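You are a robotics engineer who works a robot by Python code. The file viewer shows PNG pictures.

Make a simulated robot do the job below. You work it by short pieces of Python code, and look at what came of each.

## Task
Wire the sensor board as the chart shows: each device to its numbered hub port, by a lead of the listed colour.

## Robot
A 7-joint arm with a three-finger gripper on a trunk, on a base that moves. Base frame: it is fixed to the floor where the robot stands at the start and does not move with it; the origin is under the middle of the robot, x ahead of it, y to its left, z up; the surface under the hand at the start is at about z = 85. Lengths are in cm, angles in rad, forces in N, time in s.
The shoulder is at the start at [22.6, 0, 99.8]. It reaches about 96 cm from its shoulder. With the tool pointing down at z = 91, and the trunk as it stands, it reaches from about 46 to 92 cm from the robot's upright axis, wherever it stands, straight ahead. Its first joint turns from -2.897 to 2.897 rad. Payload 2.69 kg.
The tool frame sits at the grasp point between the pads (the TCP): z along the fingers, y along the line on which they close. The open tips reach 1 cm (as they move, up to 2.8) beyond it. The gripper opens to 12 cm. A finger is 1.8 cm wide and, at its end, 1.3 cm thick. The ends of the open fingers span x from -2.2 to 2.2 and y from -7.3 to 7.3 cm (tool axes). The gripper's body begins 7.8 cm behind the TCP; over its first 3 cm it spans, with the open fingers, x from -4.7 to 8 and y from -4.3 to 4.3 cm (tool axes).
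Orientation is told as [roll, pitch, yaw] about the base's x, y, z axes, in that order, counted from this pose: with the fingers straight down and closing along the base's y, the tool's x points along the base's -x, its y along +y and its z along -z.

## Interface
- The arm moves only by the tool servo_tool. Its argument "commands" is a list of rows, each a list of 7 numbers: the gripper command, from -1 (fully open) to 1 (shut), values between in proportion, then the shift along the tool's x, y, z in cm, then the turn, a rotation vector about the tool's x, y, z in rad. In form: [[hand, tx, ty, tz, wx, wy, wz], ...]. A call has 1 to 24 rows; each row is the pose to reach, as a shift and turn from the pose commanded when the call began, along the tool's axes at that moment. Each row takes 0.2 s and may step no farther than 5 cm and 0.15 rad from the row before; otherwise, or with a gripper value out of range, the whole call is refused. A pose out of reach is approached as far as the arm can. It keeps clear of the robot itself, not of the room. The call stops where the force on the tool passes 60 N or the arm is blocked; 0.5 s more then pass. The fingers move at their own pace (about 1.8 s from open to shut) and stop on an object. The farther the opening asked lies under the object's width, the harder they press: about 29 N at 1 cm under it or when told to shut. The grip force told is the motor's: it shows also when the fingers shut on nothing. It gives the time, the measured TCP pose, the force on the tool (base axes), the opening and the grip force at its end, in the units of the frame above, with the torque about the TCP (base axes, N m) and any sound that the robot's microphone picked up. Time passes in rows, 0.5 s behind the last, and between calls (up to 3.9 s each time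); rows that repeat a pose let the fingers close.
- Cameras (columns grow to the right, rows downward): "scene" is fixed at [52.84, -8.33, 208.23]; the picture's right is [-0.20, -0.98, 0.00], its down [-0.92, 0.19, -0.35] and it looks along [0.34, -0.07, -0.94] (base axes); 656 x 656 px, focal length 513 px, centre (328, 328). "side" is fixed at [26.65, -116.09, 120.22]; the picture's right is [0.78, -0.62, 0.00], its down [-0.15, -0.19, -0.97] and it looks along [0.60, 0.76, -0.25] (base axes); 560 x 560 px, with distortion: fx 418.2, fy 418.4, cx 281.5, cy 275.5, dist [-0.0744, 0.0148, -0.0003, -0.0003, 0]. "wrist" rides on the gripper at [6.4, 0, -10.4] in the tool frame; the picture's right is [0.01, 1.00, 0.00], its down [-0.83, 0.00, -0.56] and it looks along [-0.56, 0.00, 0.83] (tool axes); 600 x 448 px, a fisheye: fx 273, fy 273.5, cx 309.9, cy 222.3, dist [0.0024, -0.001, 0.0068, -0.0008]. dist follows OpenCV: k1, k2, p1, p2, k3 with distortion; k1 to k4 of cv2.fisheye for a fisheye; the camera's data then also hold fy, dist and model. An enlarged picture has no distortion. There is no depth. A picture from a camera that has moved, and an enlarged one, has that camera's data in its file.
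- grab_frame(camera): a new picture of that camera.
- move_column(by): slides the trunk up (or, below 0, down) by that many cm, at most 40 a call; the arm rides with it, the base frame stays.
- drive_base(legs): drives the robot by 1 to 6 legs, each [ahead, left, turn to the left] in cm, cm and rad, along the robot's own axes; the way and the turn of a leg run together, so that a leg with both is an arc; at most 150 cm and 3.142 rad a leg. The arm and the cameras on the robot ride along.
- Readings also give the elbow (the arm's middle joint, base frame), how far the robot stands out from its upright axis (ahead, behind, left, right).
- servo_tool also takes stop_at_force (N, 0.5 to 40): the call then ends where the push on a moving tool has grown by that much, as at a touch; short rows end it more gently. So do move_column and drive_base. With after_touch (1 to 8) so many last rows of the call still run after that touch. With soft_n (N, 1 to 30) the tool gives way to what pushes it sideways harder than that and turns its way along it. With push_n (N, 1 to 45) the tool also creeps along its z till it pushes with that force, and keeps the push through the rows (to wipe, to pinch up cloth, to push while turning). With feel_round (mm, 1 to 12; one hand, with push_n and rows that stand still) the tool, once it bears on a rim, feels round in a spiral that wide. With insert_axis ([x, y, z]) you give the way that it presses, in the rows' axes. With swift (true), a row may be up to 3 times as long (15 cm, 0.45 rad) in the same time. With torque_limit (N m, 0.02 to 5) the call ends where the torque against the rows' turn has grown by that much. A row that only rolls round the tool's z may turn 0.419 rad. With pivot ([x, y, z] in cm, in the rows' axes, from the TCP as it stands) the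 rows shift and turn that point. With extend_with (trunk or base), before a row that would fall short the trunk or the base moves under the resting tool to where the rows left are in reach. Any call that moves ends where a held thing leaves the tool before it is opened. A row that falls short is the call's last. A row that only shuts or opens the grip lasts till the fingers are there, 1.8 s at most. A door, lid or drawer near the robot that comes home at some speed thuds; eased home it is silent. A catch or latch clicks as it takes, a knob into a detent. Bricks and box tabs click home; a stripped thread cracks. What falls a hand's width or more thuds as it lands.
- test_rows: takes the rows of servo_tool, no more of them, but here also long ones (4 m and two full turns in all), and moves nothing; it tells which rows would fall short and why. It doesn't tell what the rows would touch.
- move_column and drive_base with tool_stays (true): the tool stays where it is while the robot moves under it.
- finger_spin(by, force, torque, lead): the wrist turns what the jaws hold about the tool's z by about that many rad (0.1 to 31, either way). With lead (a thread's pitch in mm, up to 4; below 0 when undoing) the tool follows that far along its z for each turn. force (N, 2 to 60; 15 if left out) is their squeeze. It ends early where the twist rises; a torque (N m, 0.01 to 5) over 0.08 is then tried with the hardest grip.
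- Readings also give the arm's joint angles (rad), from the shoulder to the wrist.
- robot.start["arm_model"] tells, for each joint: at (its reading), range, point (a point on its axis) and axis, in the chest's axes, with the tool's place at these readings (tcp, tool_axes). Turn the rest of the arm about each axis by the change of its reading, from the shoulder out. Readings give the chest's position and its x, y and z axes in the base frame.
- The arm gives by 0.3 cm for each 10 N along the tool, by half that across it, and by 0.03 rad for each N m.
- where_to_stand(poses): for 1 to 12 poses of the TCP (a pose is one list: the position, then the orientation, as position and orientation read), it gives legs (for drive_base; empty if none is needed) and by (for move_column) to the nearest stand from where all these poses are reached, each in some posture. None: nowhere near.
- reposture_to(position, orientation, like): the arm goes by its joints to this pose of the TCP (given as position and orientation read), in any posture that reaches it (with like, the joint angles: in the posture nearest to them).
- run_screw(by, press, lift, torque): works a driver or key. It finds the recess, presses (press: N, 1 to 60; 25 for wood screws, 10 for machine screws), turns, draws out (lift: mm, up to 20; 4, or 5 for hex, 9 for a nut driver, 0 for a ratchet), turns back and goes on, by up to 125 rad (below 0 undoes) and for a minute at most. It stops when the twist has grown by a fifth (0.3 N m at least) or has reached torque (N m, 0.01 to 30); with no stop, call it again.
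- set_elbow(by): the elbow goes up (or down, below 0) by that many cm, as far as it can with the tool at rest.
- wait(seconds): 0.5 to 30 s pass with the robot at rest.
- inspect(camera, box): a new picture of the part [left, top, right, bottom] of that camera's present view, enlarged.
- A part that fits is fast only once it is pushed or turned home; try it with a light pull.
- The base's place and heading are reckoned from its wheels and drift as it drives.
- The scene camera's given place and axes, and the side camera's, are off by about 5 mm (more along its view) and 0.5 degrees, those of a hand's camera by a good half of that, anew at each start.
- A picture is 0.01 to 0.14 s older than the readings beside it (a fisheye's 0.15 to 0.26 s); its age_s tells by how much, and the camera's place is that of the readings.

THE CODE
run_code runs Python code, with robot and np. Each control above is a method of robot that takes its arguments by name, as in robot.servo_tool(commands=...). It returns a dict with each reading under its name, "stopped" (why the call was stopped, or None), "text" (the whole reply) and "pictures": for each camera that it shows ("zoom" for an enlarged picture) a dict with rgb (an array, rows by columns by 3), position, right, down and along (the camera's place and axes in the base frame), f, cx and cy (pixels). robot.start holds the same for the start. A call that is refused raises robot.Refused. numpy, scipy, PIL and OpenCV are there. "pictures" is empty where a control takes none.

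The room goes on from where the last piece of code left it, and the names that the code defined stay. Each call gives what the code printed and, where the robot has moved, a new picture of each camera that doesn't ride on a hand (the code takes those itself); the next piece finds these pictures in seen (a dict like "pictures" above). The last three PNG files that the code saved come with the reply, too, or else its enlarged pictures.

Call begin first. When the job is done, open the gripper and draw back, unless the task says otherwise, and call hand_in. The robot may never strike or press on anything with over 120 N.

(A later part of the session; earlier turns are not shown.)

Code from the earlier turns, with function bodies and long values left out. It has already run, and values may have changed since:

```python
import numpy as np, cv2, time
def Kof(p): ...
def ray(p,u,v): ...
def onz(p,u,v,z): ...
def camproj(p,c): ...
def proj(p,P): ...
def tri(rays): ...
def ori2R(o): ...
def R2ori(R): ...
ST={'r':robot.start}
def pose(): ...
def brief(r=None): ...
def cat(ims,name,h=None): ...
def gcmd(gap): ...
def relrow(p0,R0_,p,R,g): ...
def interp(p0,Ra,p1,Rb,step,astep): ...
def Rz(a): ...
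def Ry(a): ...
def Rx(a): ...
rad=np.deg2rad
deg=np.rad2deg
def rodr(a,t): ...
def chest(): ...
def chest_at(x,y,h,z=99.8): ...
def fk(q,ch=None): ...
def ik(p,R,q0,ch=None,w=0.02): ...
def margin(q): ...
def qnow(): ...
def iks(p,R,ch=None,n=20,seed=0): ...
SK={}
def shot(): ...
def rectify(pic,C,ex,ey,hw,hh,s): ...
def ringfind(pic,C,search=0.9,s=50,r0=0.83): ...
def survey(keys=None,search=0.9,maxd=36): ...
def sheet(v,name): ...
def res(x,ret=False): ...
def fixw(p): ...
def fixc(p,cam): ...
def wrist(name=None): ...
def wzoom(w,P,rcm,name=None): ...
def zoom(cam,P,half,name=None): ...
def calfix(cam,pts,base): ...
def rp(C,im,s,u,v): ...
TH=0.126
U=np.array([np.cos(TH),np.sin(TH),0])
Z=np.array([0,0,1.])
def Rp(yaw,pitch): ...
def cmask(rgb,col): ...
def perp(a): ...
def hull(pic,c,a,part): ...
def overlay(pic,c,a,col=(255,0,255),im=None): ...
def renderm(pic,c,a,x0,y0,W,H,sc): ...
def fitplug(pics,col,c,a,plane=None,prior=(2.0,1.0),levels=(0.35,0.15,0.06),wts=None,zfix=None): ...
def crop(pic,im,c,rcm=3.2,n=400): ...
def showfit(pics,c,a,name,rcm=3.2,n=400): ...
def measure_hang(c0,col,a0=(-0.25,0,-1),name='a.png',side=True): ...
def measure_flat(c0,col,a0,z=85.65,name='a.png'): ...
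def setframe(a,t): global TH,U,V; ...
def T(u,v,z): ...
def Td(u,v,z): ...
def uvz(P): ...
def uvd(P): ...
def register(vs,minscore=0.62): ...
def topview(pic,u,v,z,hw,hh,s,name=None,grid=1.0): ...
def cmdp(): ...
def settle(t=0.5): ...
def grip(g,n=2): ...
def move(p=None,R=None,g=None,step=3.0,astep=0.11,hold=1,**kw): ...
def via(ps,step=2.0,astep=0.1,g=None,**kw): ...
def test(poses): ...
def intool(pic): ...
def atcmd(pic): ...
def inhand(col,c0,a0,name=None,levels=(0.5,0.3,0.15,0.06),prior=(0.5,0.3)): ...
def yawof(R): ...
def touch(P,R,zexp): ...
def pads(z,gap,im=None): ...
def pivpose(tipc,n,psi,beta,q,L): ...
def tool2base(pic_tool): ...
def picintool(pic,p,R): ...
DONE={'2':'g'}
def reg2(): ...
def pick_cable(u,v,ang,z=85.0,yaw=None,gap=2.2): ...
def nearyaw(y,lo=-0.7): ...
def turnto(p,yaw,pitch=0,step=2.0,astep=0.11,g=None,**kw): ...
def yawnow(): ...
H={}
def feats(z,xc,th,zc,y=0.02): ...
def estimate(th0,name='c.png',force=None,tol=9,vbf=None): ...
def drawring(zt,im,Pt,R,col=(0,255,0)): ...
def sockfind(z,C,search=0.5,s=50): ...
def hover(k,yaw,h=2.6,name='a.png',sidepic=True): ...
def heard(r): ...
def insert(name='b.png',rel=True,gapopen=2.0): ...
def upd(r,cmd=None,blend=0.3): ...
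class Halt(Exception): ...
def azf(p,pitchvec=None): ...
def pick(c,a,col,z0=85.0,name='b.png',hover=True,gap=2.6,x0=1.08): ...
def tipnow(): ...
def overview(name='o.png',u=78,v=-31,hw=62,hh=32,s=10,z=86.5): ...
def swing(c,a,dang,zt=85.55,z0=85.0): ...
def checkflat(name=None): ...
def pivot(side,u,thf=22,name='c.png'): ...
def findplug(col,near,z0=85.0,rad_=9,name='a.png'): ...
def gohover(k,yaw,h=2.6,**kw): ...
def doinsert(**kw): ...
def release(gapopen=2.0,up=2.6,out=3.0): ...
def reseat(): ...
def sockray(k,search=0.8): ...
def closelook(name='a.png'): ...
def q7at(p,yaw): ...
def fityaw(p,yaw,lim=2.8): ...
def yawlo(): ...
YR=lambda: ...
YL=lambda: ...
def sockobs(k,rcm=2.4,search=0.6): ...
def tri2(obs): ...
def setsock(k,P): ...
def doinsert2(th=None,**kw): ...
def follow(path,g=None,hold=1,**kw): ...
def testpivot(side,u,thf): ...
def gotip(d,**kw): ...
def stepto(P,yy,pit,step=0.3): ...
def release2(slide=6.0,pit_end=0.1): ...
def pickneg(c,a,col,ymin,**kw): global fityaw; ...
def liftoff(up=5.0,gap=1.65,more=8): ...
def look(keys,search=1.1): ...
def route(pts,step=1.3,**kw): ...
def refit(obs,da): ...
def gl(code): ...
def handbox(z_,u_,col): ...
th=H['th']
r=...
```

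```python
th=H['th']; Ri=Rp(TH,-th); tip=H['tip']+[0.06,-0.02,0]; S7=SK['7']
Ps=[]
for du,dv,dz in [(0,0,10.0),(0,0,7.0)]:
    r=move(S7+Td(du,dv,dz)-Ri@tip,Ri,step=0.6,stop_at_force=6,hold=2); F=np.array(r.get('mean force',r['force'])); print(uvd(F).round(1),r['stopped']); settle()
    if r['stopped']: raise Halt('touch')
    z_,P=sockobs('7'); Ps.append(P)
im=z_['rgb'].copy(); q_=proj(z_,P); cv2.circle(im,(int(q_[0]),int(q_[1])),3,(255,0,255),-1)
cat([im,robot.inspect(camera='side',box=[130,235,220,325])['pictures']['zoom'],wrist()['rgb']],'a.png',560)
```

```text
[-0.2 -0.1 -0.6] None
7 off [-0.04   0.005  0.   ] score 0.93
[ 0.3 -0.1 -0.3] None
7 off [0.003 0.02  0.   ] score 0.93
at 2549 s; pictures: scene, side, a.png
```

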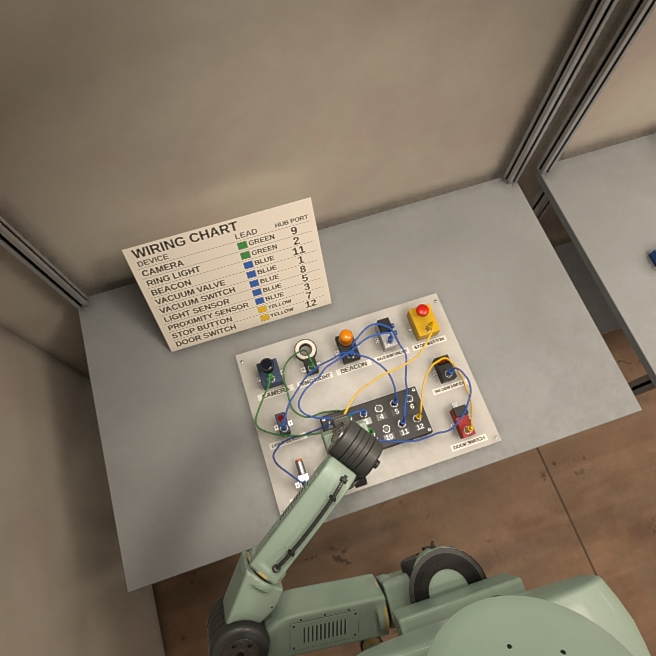

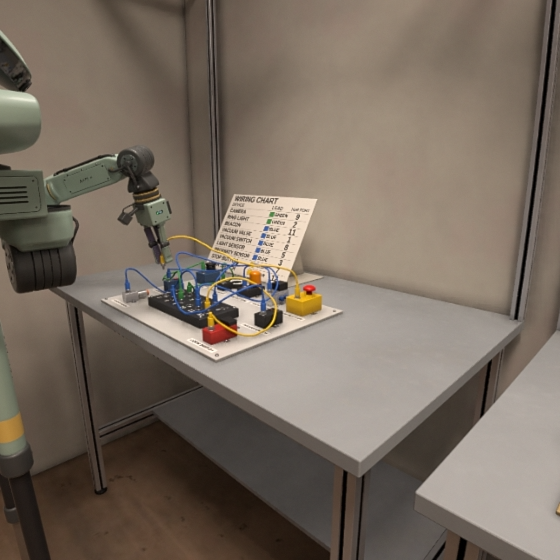

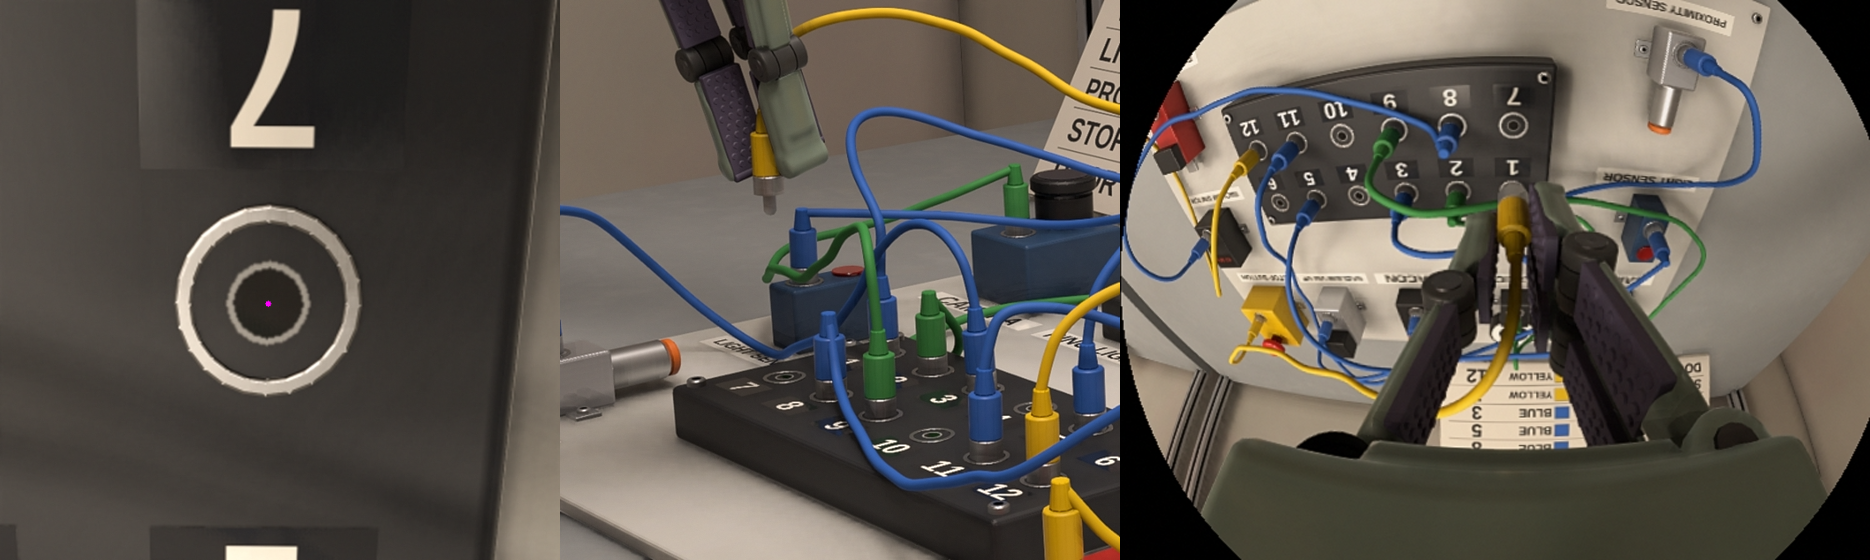

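```python
P7=Ps[-1]
ims=[]
for du,dz in [(-2.5,7.0),(-2.5,3.5),(-2.5,1.0),(-1.2,1.0),(0.12,1.0)]:
    r=move(P7+Td(du,0,dz)-Ri@tip,Ri,step=0.4,stop_at_force=6,hold=2); F=np.array(r.get('mean force',r['force'])); print(du,dz,uvd(F).round(1),r['stopped'],heard(r))
    if r['stopped'] or np.linalg.norm(F)>2: raise Halt('touch')
settle()
tgt=P7+Td(0.12,0,-0.15)
gotip(0.5); H.update(k='7',tgt=tgt,Ri=Ri)
closelook('b.png')
cat([robot.inspect(camera='side',box=[130,235,220,325])['pictures']['zoom'],wrist()['rgb']],'a.png',600)
```

```text
-2.5 7.0 [-0.5 -0.  -0.2] None []
-2.5 3.5 [-0.1 -0.  -0.3] None []
-2.5 1.0 [ 0.1 -0.4 -0.1] None []
-1.2 1.0 [ 0.1  0.6 -0.1] None []
0.12 1.0 [ 0.2 -0.1 -0.3] None []
  d 0.5 tip 0.44 F [0.  0.1 0. ] [] None
at 2560 s; pictures: scene, side, b.png, a.png
```

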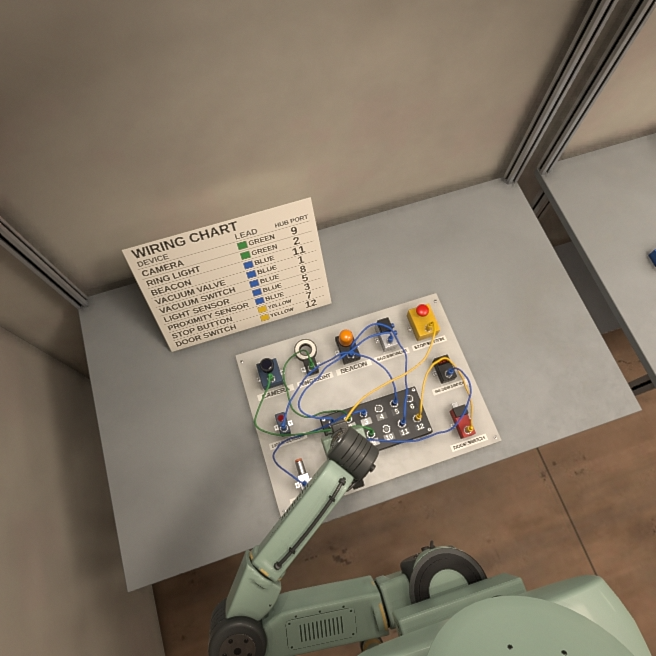

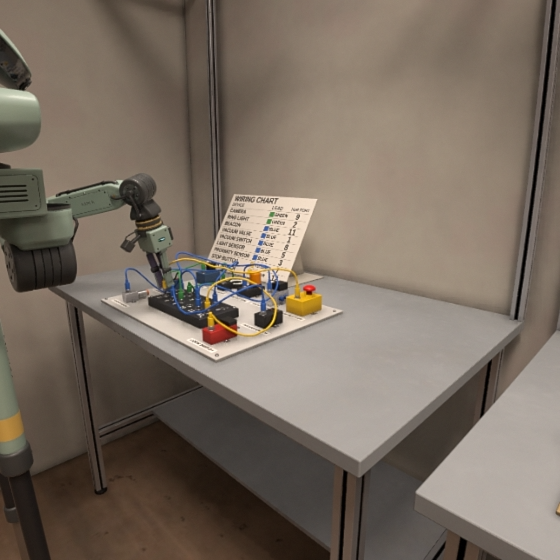

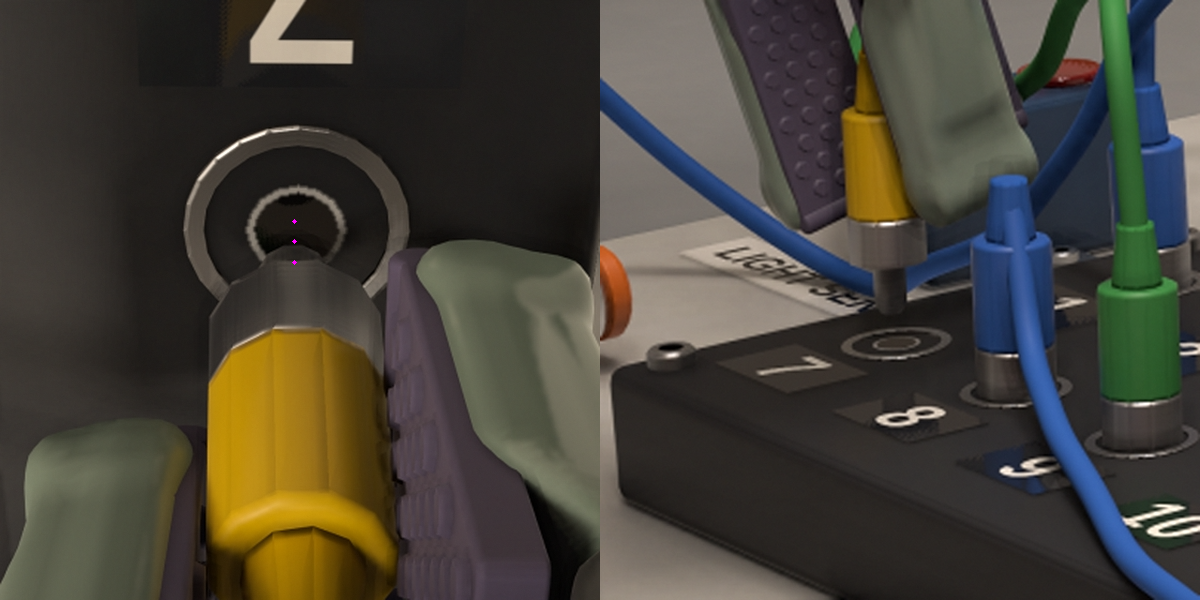

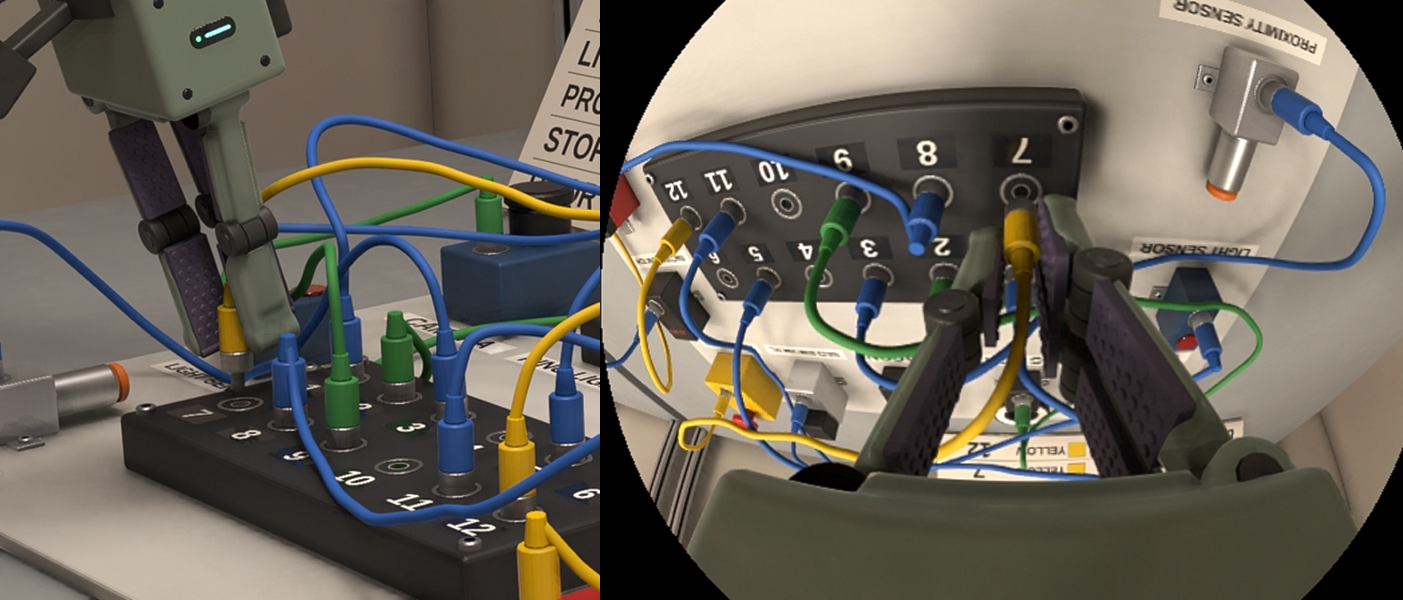

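```python
Ri=Rp(TH,-(th-rad(2.5))); tgt=tgt+Td(0.1,0.02,0)
gotip(0.45); H.update(k='7',tgt=tgt,Ri=Ri)
closelook('a.png')
ST['noblend']=True
try: ok=insert(rel=False)
finally: ST['noblend']=False
print(ok); brief()
```

```text
d 0.45 tip 0.51 F [ 0.1 -0.1 -0.4] [] None
  d 0.35 tip 0.33 F [ 0.1 -0.5 -0.2] []
  d -0.45 tip -0.21 F [-3.1 -1.2  2.3] []
  d -0.45 tip -0.22 F [-0.8 -0.4  2.8] []
  d -1.0 tip -0.64 F [ 0.1 -1.3  9.8] []
  d -1.55 tip -0.96 F [-0.  -1.2 13.1] ['heard: snap']
  d -1.75 tip -0.96 F [ 0.1 -0.8 18.8] []
  d -0.92 tip -0.96 F [-0.5 -0.7 -3.3] []
snap pull -3.3 depth -0.96 lateral fix [-0.078 -0.03 ]
  d -1.15 tip -0.96 F [ 0.3 -0.1  2.1] []
True
t 2571.0 p [68.26, -12.3, 91.93] o [0.007, -0.205, 0.136] F [0.5, 0.5, 1.9] T [-0.01, -0.05, 0.01] gap 1.3 gf 28.8 stop None
at 2571 s; pictures: scene, side, a.png, b.png
```

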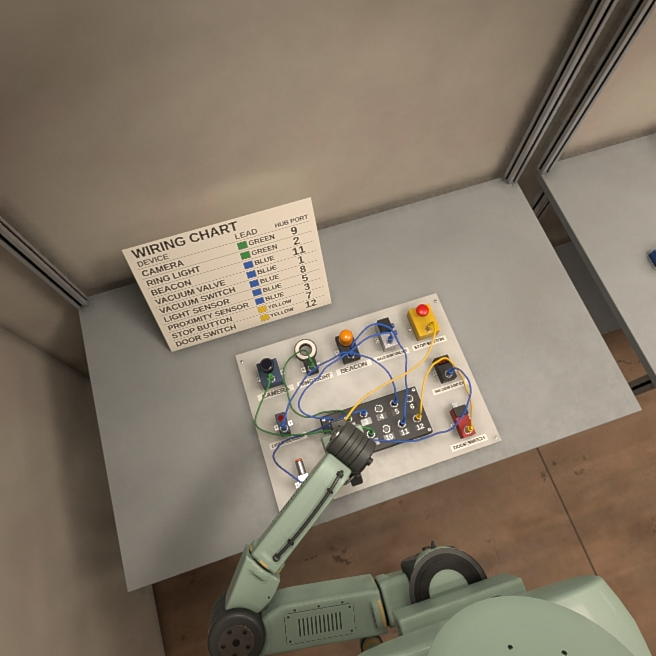

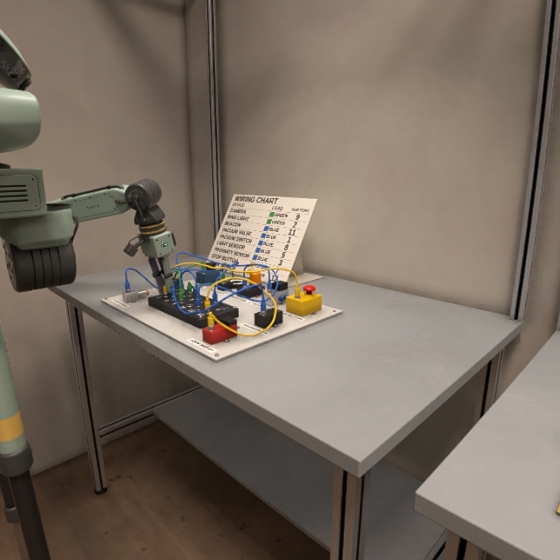

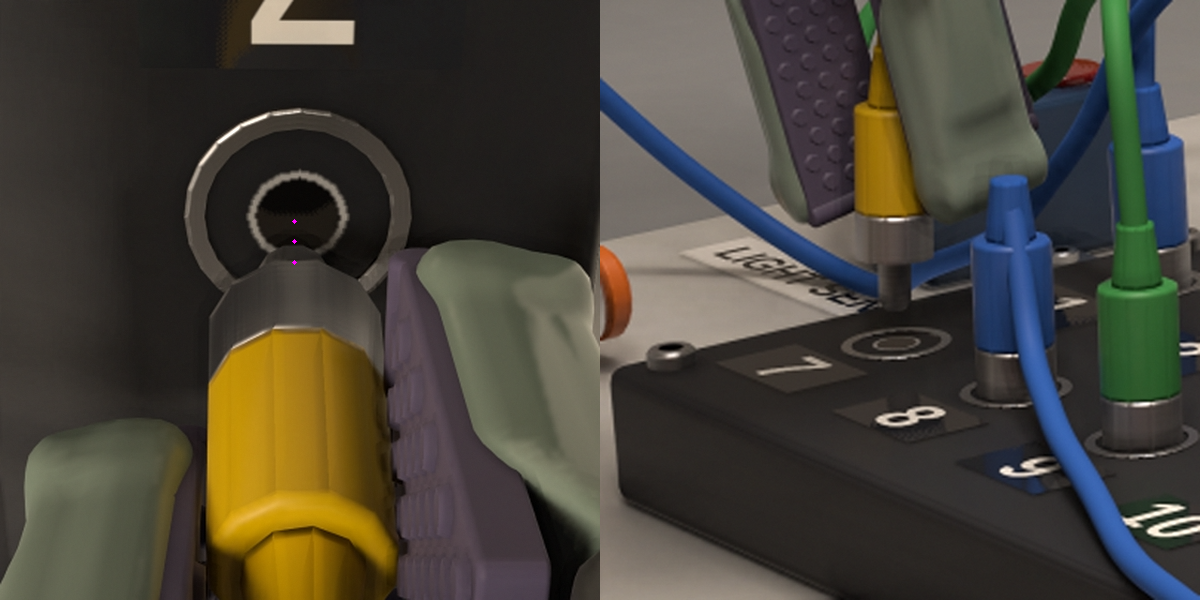

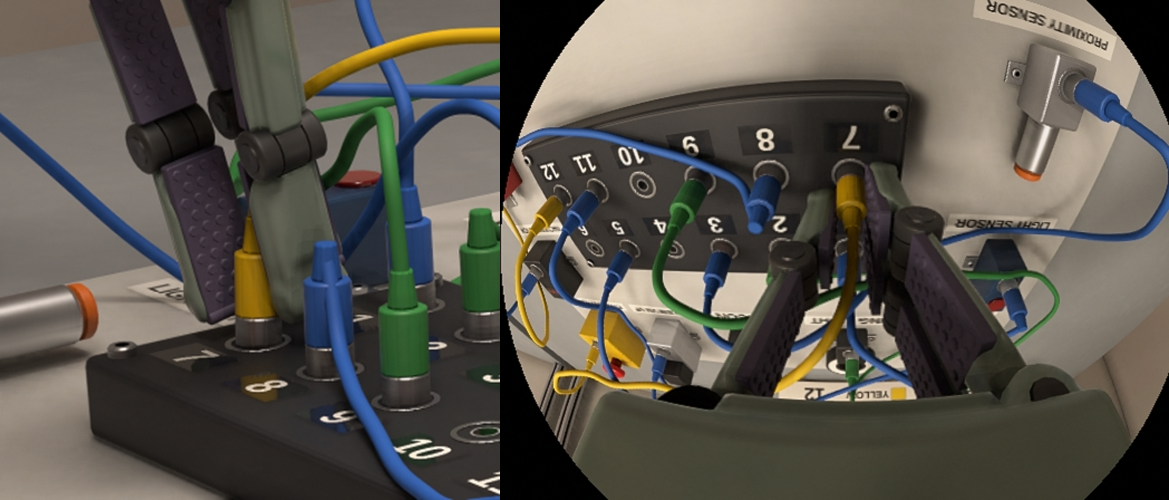

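```python
pp,RR=pose()
print(test([(pp-U*4.6+Z*0.7,Rp(TH,0.02)),(pp-U*6+Z*0.9,Rp(TH,0.1)),(pp-U*6+Z*5,Rp(TH,0.1)),(pp-U*4+Z*12,Rp(TH,0.03))])['text'])
DONE['7']='y'; grip(gcmd(1.7),3); ST['cmd']=pose(); pp,RR=cmdp(); pit=np.arcsin(RR[2,0])
def stp(P_,pi_,step=0.3):
    r=turnto(P_,TH,pi_,step=step,astep=0.03,stop_at_force=5.5,hold=2); F=np.array(r.get('mean force',r['force']))
    print(uvz(pose()[0]).round(1),uvd(F).round(1),heard(r),r['stopped'])
    if r['stopped'] or np.linalg.norm(F)>1.8: raise Halt('snag')
stp(pp+Z*0.45-U*0.3,pit); stp(pp-U*2.3+Z*0.6,pit*0.6); stp(pp-U*4.6+Z*0.7,0.0)
cat([robot.inspect(camera='side',box=[125,235,215,325])['pictures']['zoom'],wrist()['rgb']],'a.png',650)
```

```text
every row is in reach
[ 65.8 -22.   92.2] [-0.   0.2 -0.2] [] None
[ 63.9 -21.8  92.4] [-0.1  0.3 -0.2] [] None
[ 61.4 -22.   92.4] [ 0.3  0.1 -0.3] [] None
at 2577 s; pictures: scene, side, a.png
```

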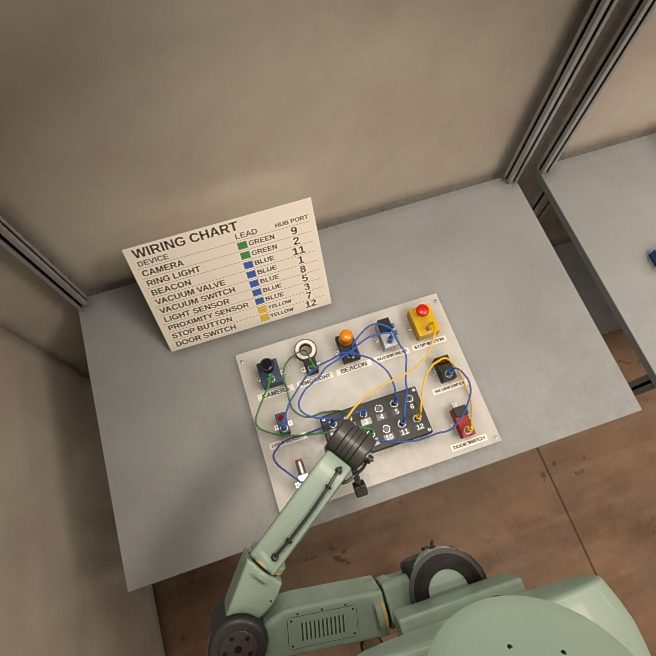

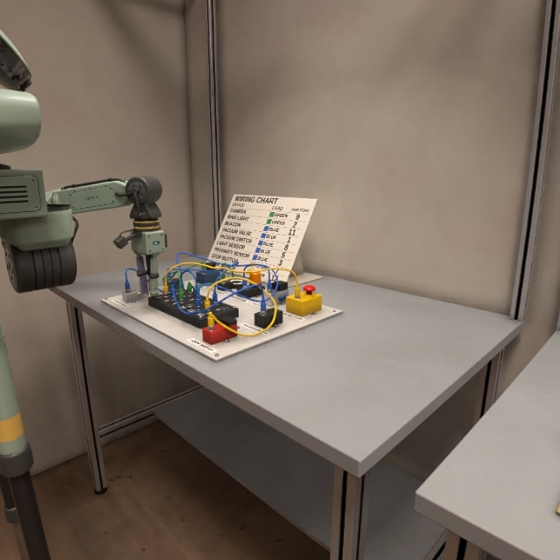

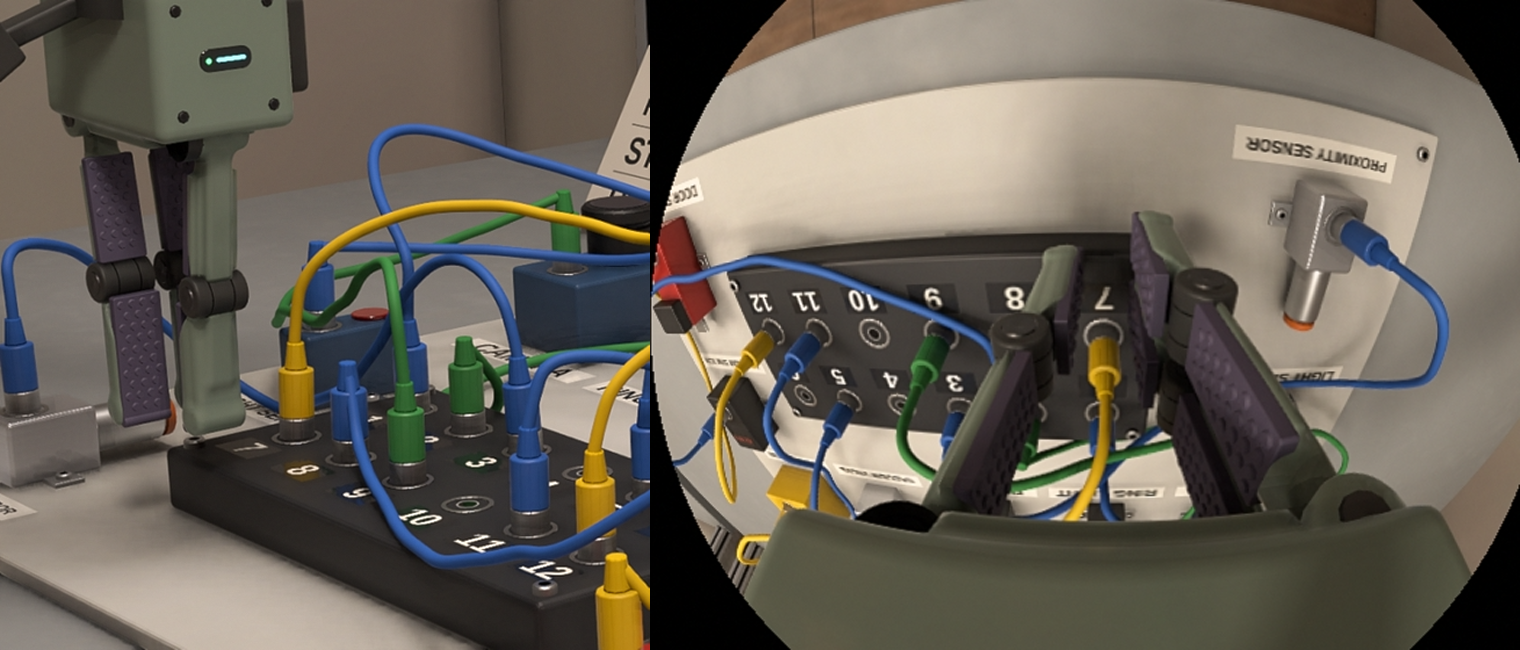

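```python
stp(pp-U*5.2+Z*3,0.0,0.5); stp(pp-U*5.2+Z*8,0.0,0.6); stp(pp-U*3+Z*15,0.0,0.9)
r=route([(T(64,-31,108),TH,-0.15)],step=1.0,stop_at_force=6); r=grip(gcmd(8),6); settle()
zh=robot.inspect(camera='wrist',box=[200,70,420,250])['pictures']['zoom']
cat([zh,wrist()['rgb']],'a.png',750)
cat([robot.inspect(camera='side',box=[150,270,200,320])['pictures']['zoom'],robot.inspect(camera='side',box=[180,280,230,330])['pictures']['zoom'],robot.inspect(camera='side',box=[195,300,240,345])['pictures']['zoom']],'b.png',600)
cat([robot.inspect(camera='side',box=[245,272,325,332])['pictures']['zoom'],robot.inspect(camera='side',box=[195,250,275,310])['pictures']['zoom'],robot.inspect(camera='side',box=[115,255,195,315])['pictures']['zoom']],'c.png',480)
```

```text
[ 61.  -21.9  94.8] [ 0.3  0.3 -0.3] [] None
[ 60.9 -22.   99.8] [-0.1  0.1  0. ] [] None
[ 63. -22. 107.] [-0.5  0.5  0.4] [] None
at 2592 s; pictures: scene, side, a.png, b.png, c.png
```

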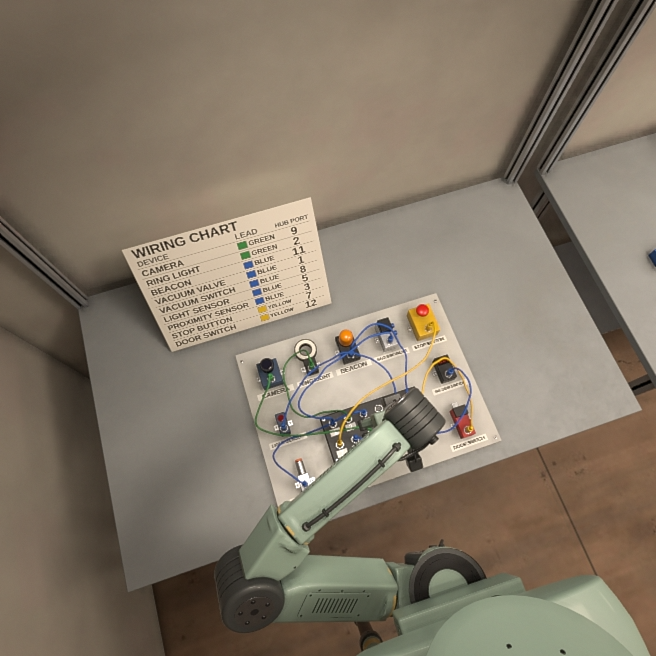

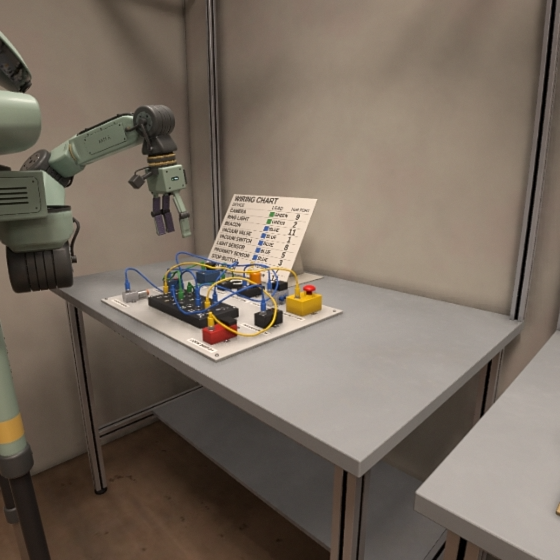

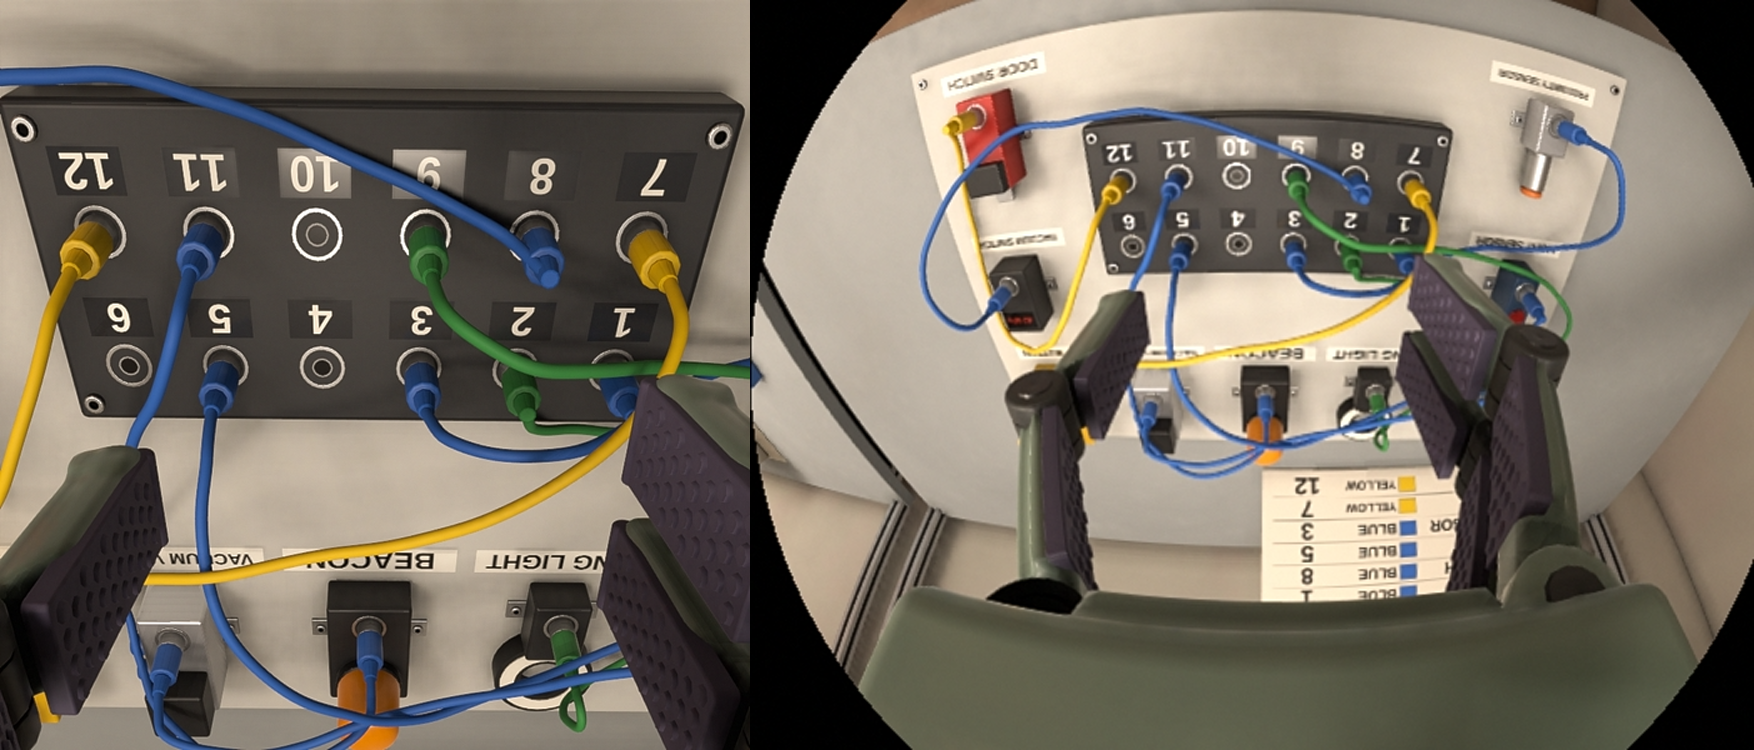

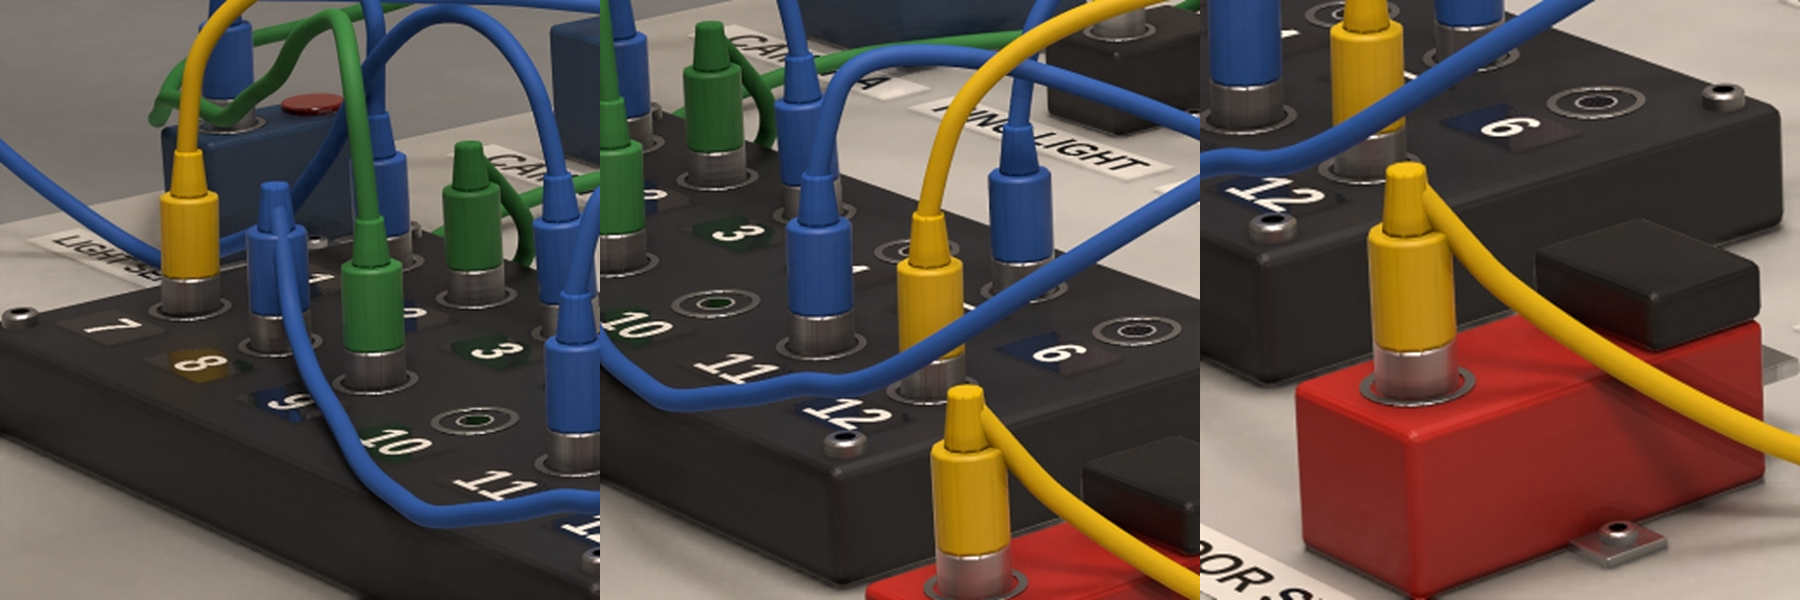

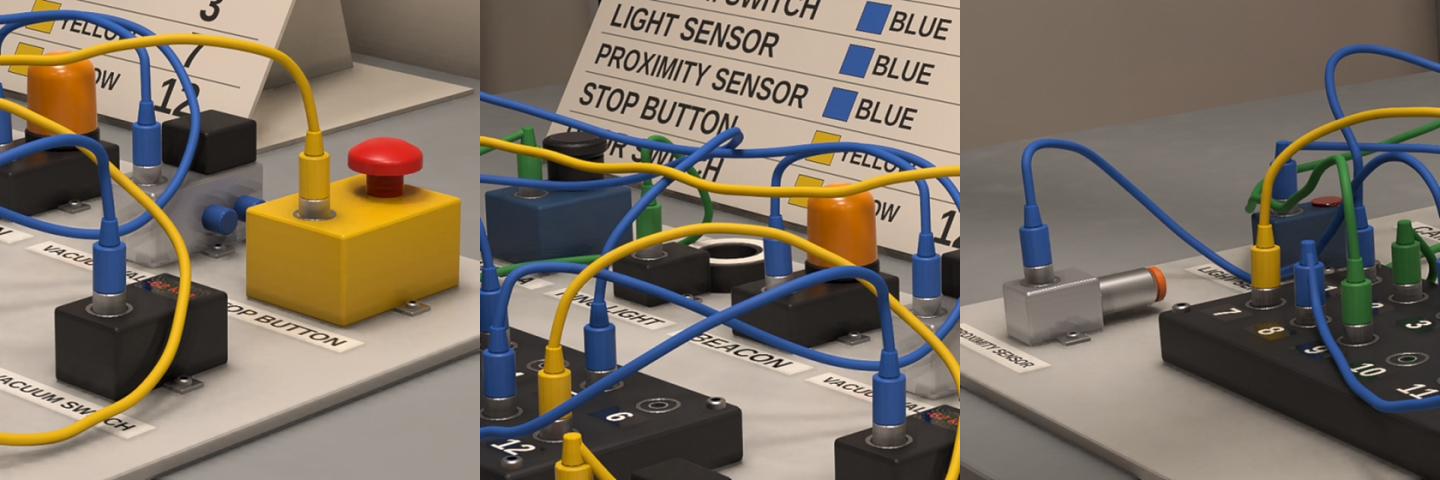

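```python
r=route([(T(66,-45,110),TH,-0.1),(T(66,-70,110),TH-0.5,0)],step=1.5,stop_at_force=7); r=grip(-1,8); brief(r)
r=robot.drive_base(legs=[[-22,0,0]]); upd(r); ST['cmd']=pose(); print(r['text'])
z1=robot.inspect(camera='scene',box=[228,275,508,525])['pictures']['zoom']
za=robot.inspect(camera='scene',box=[245,305,375,435])['pictures']['zoom']
zb=robot.inspect(camera='scene',box=[320,300,450,430])['pictures']['zoom']
cat([za,zb],'a.png',900)
zc=robot.inspect(camera='scene',box=[115,185,335,365])['pictures']['zoom']
cat([z1,zc],'b.png',760)
cat([robot.start['pictures']['scene']['rgb'],robot.grab_frame(camera='scene')['pictures']['scene']['rgb']],'c.png',656)
```

```text
t 2610.8 p [74.52, -60.02, 109.96] o [0.0, -0.004, -0.365] F [0.0, 0.1, 0.7] T [0.01, 0.0, -0.02] gap 11.96 gf 0.1 stop None
t: 2612.8
position: [53.3, -61.99, 110.0]
orientation: [-0.001, -0.004, -0.361]
force: [-0.2, 1.1, -0.4]
torque: [-0.03, -0.01, 0.02]
finger_gap: 11.96
gripper_force: 0.1
joint angles: [0.063, 2.061, 1.309, 1.419, -2.035, -1.871, -1.145]
elbow: [48.16, -28.36, 121.42]
trunk travel left (down, up): [-61.2, 0.2]
robot x, y, heading: [-5.61, -29.02, 0.107]
stands out: [62.2, 30.6, 30.6, 46.9]
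chest position: [6.49, -27.5, 103.42]
chest axes: [[0.9935, 0.1137, 0.0003], [-0.1137, 0.9935, 0.0], [-0.0003, 0.0, 1.0]]
stops so far: 1, the hardest at 66 N
at 2613 s; pictures: scene, side, a.png, b.png, c.png
```

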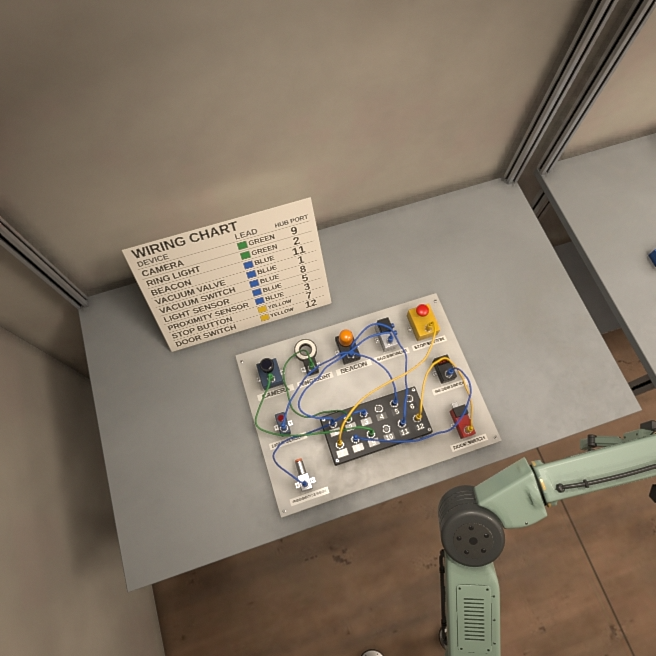

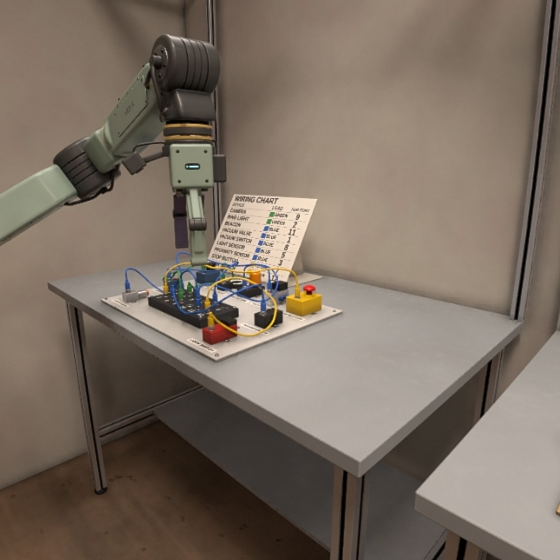

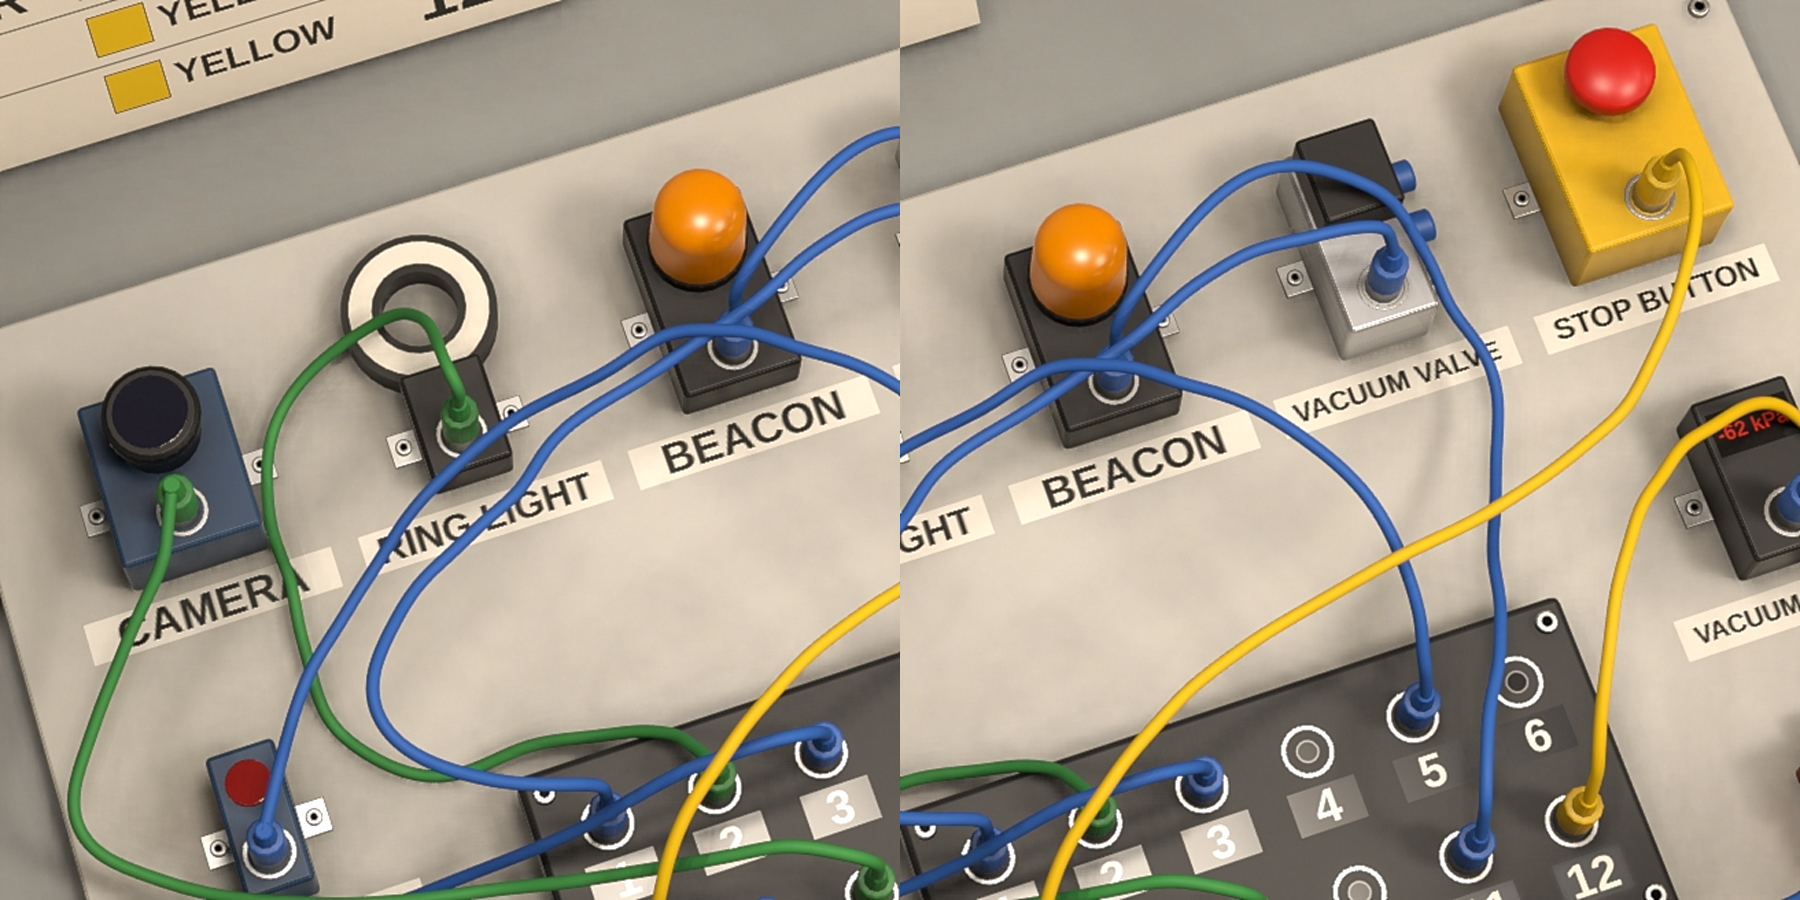

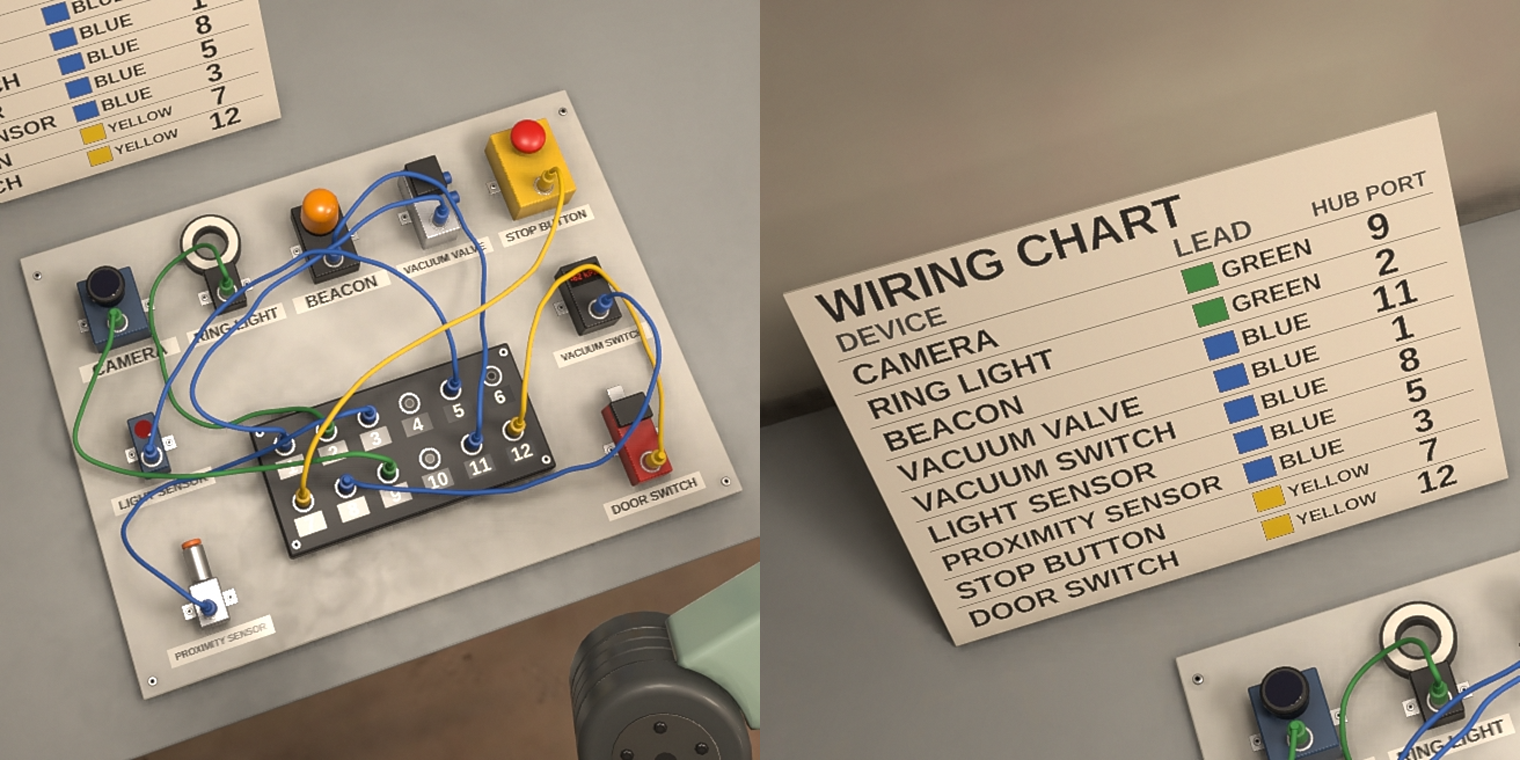

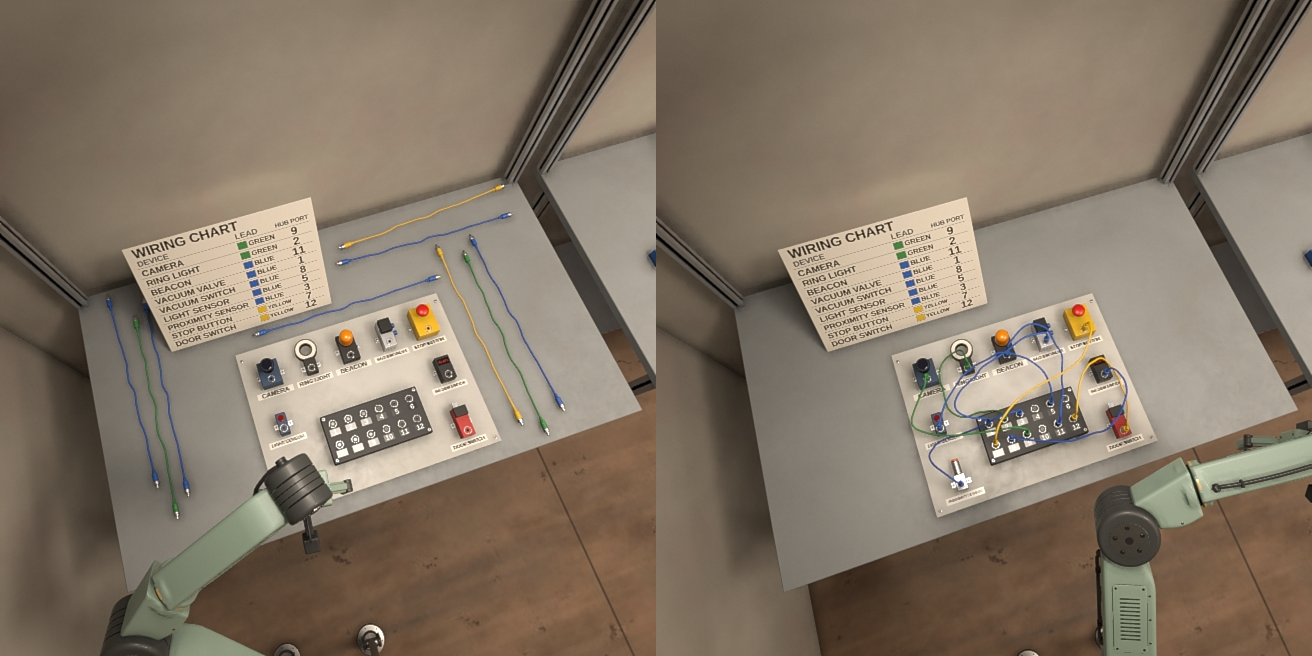

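```python
r=robot.wait(seconds=5); print(heard(r))
ims=[zoom('side',SK[k]+Z*1.6,10) for k in ['cam','ring','beacon','valve','light']]
ims2=[zoom('side',SK[k]+Z*1.6,10) for k in ['1','3','5','prox','stop']]
cat(ims,'a.png',390); cat(ims2,'b.png',390)
```

```text
[]
at 2618 s; pictures: scene, side, a.png, b.png
```

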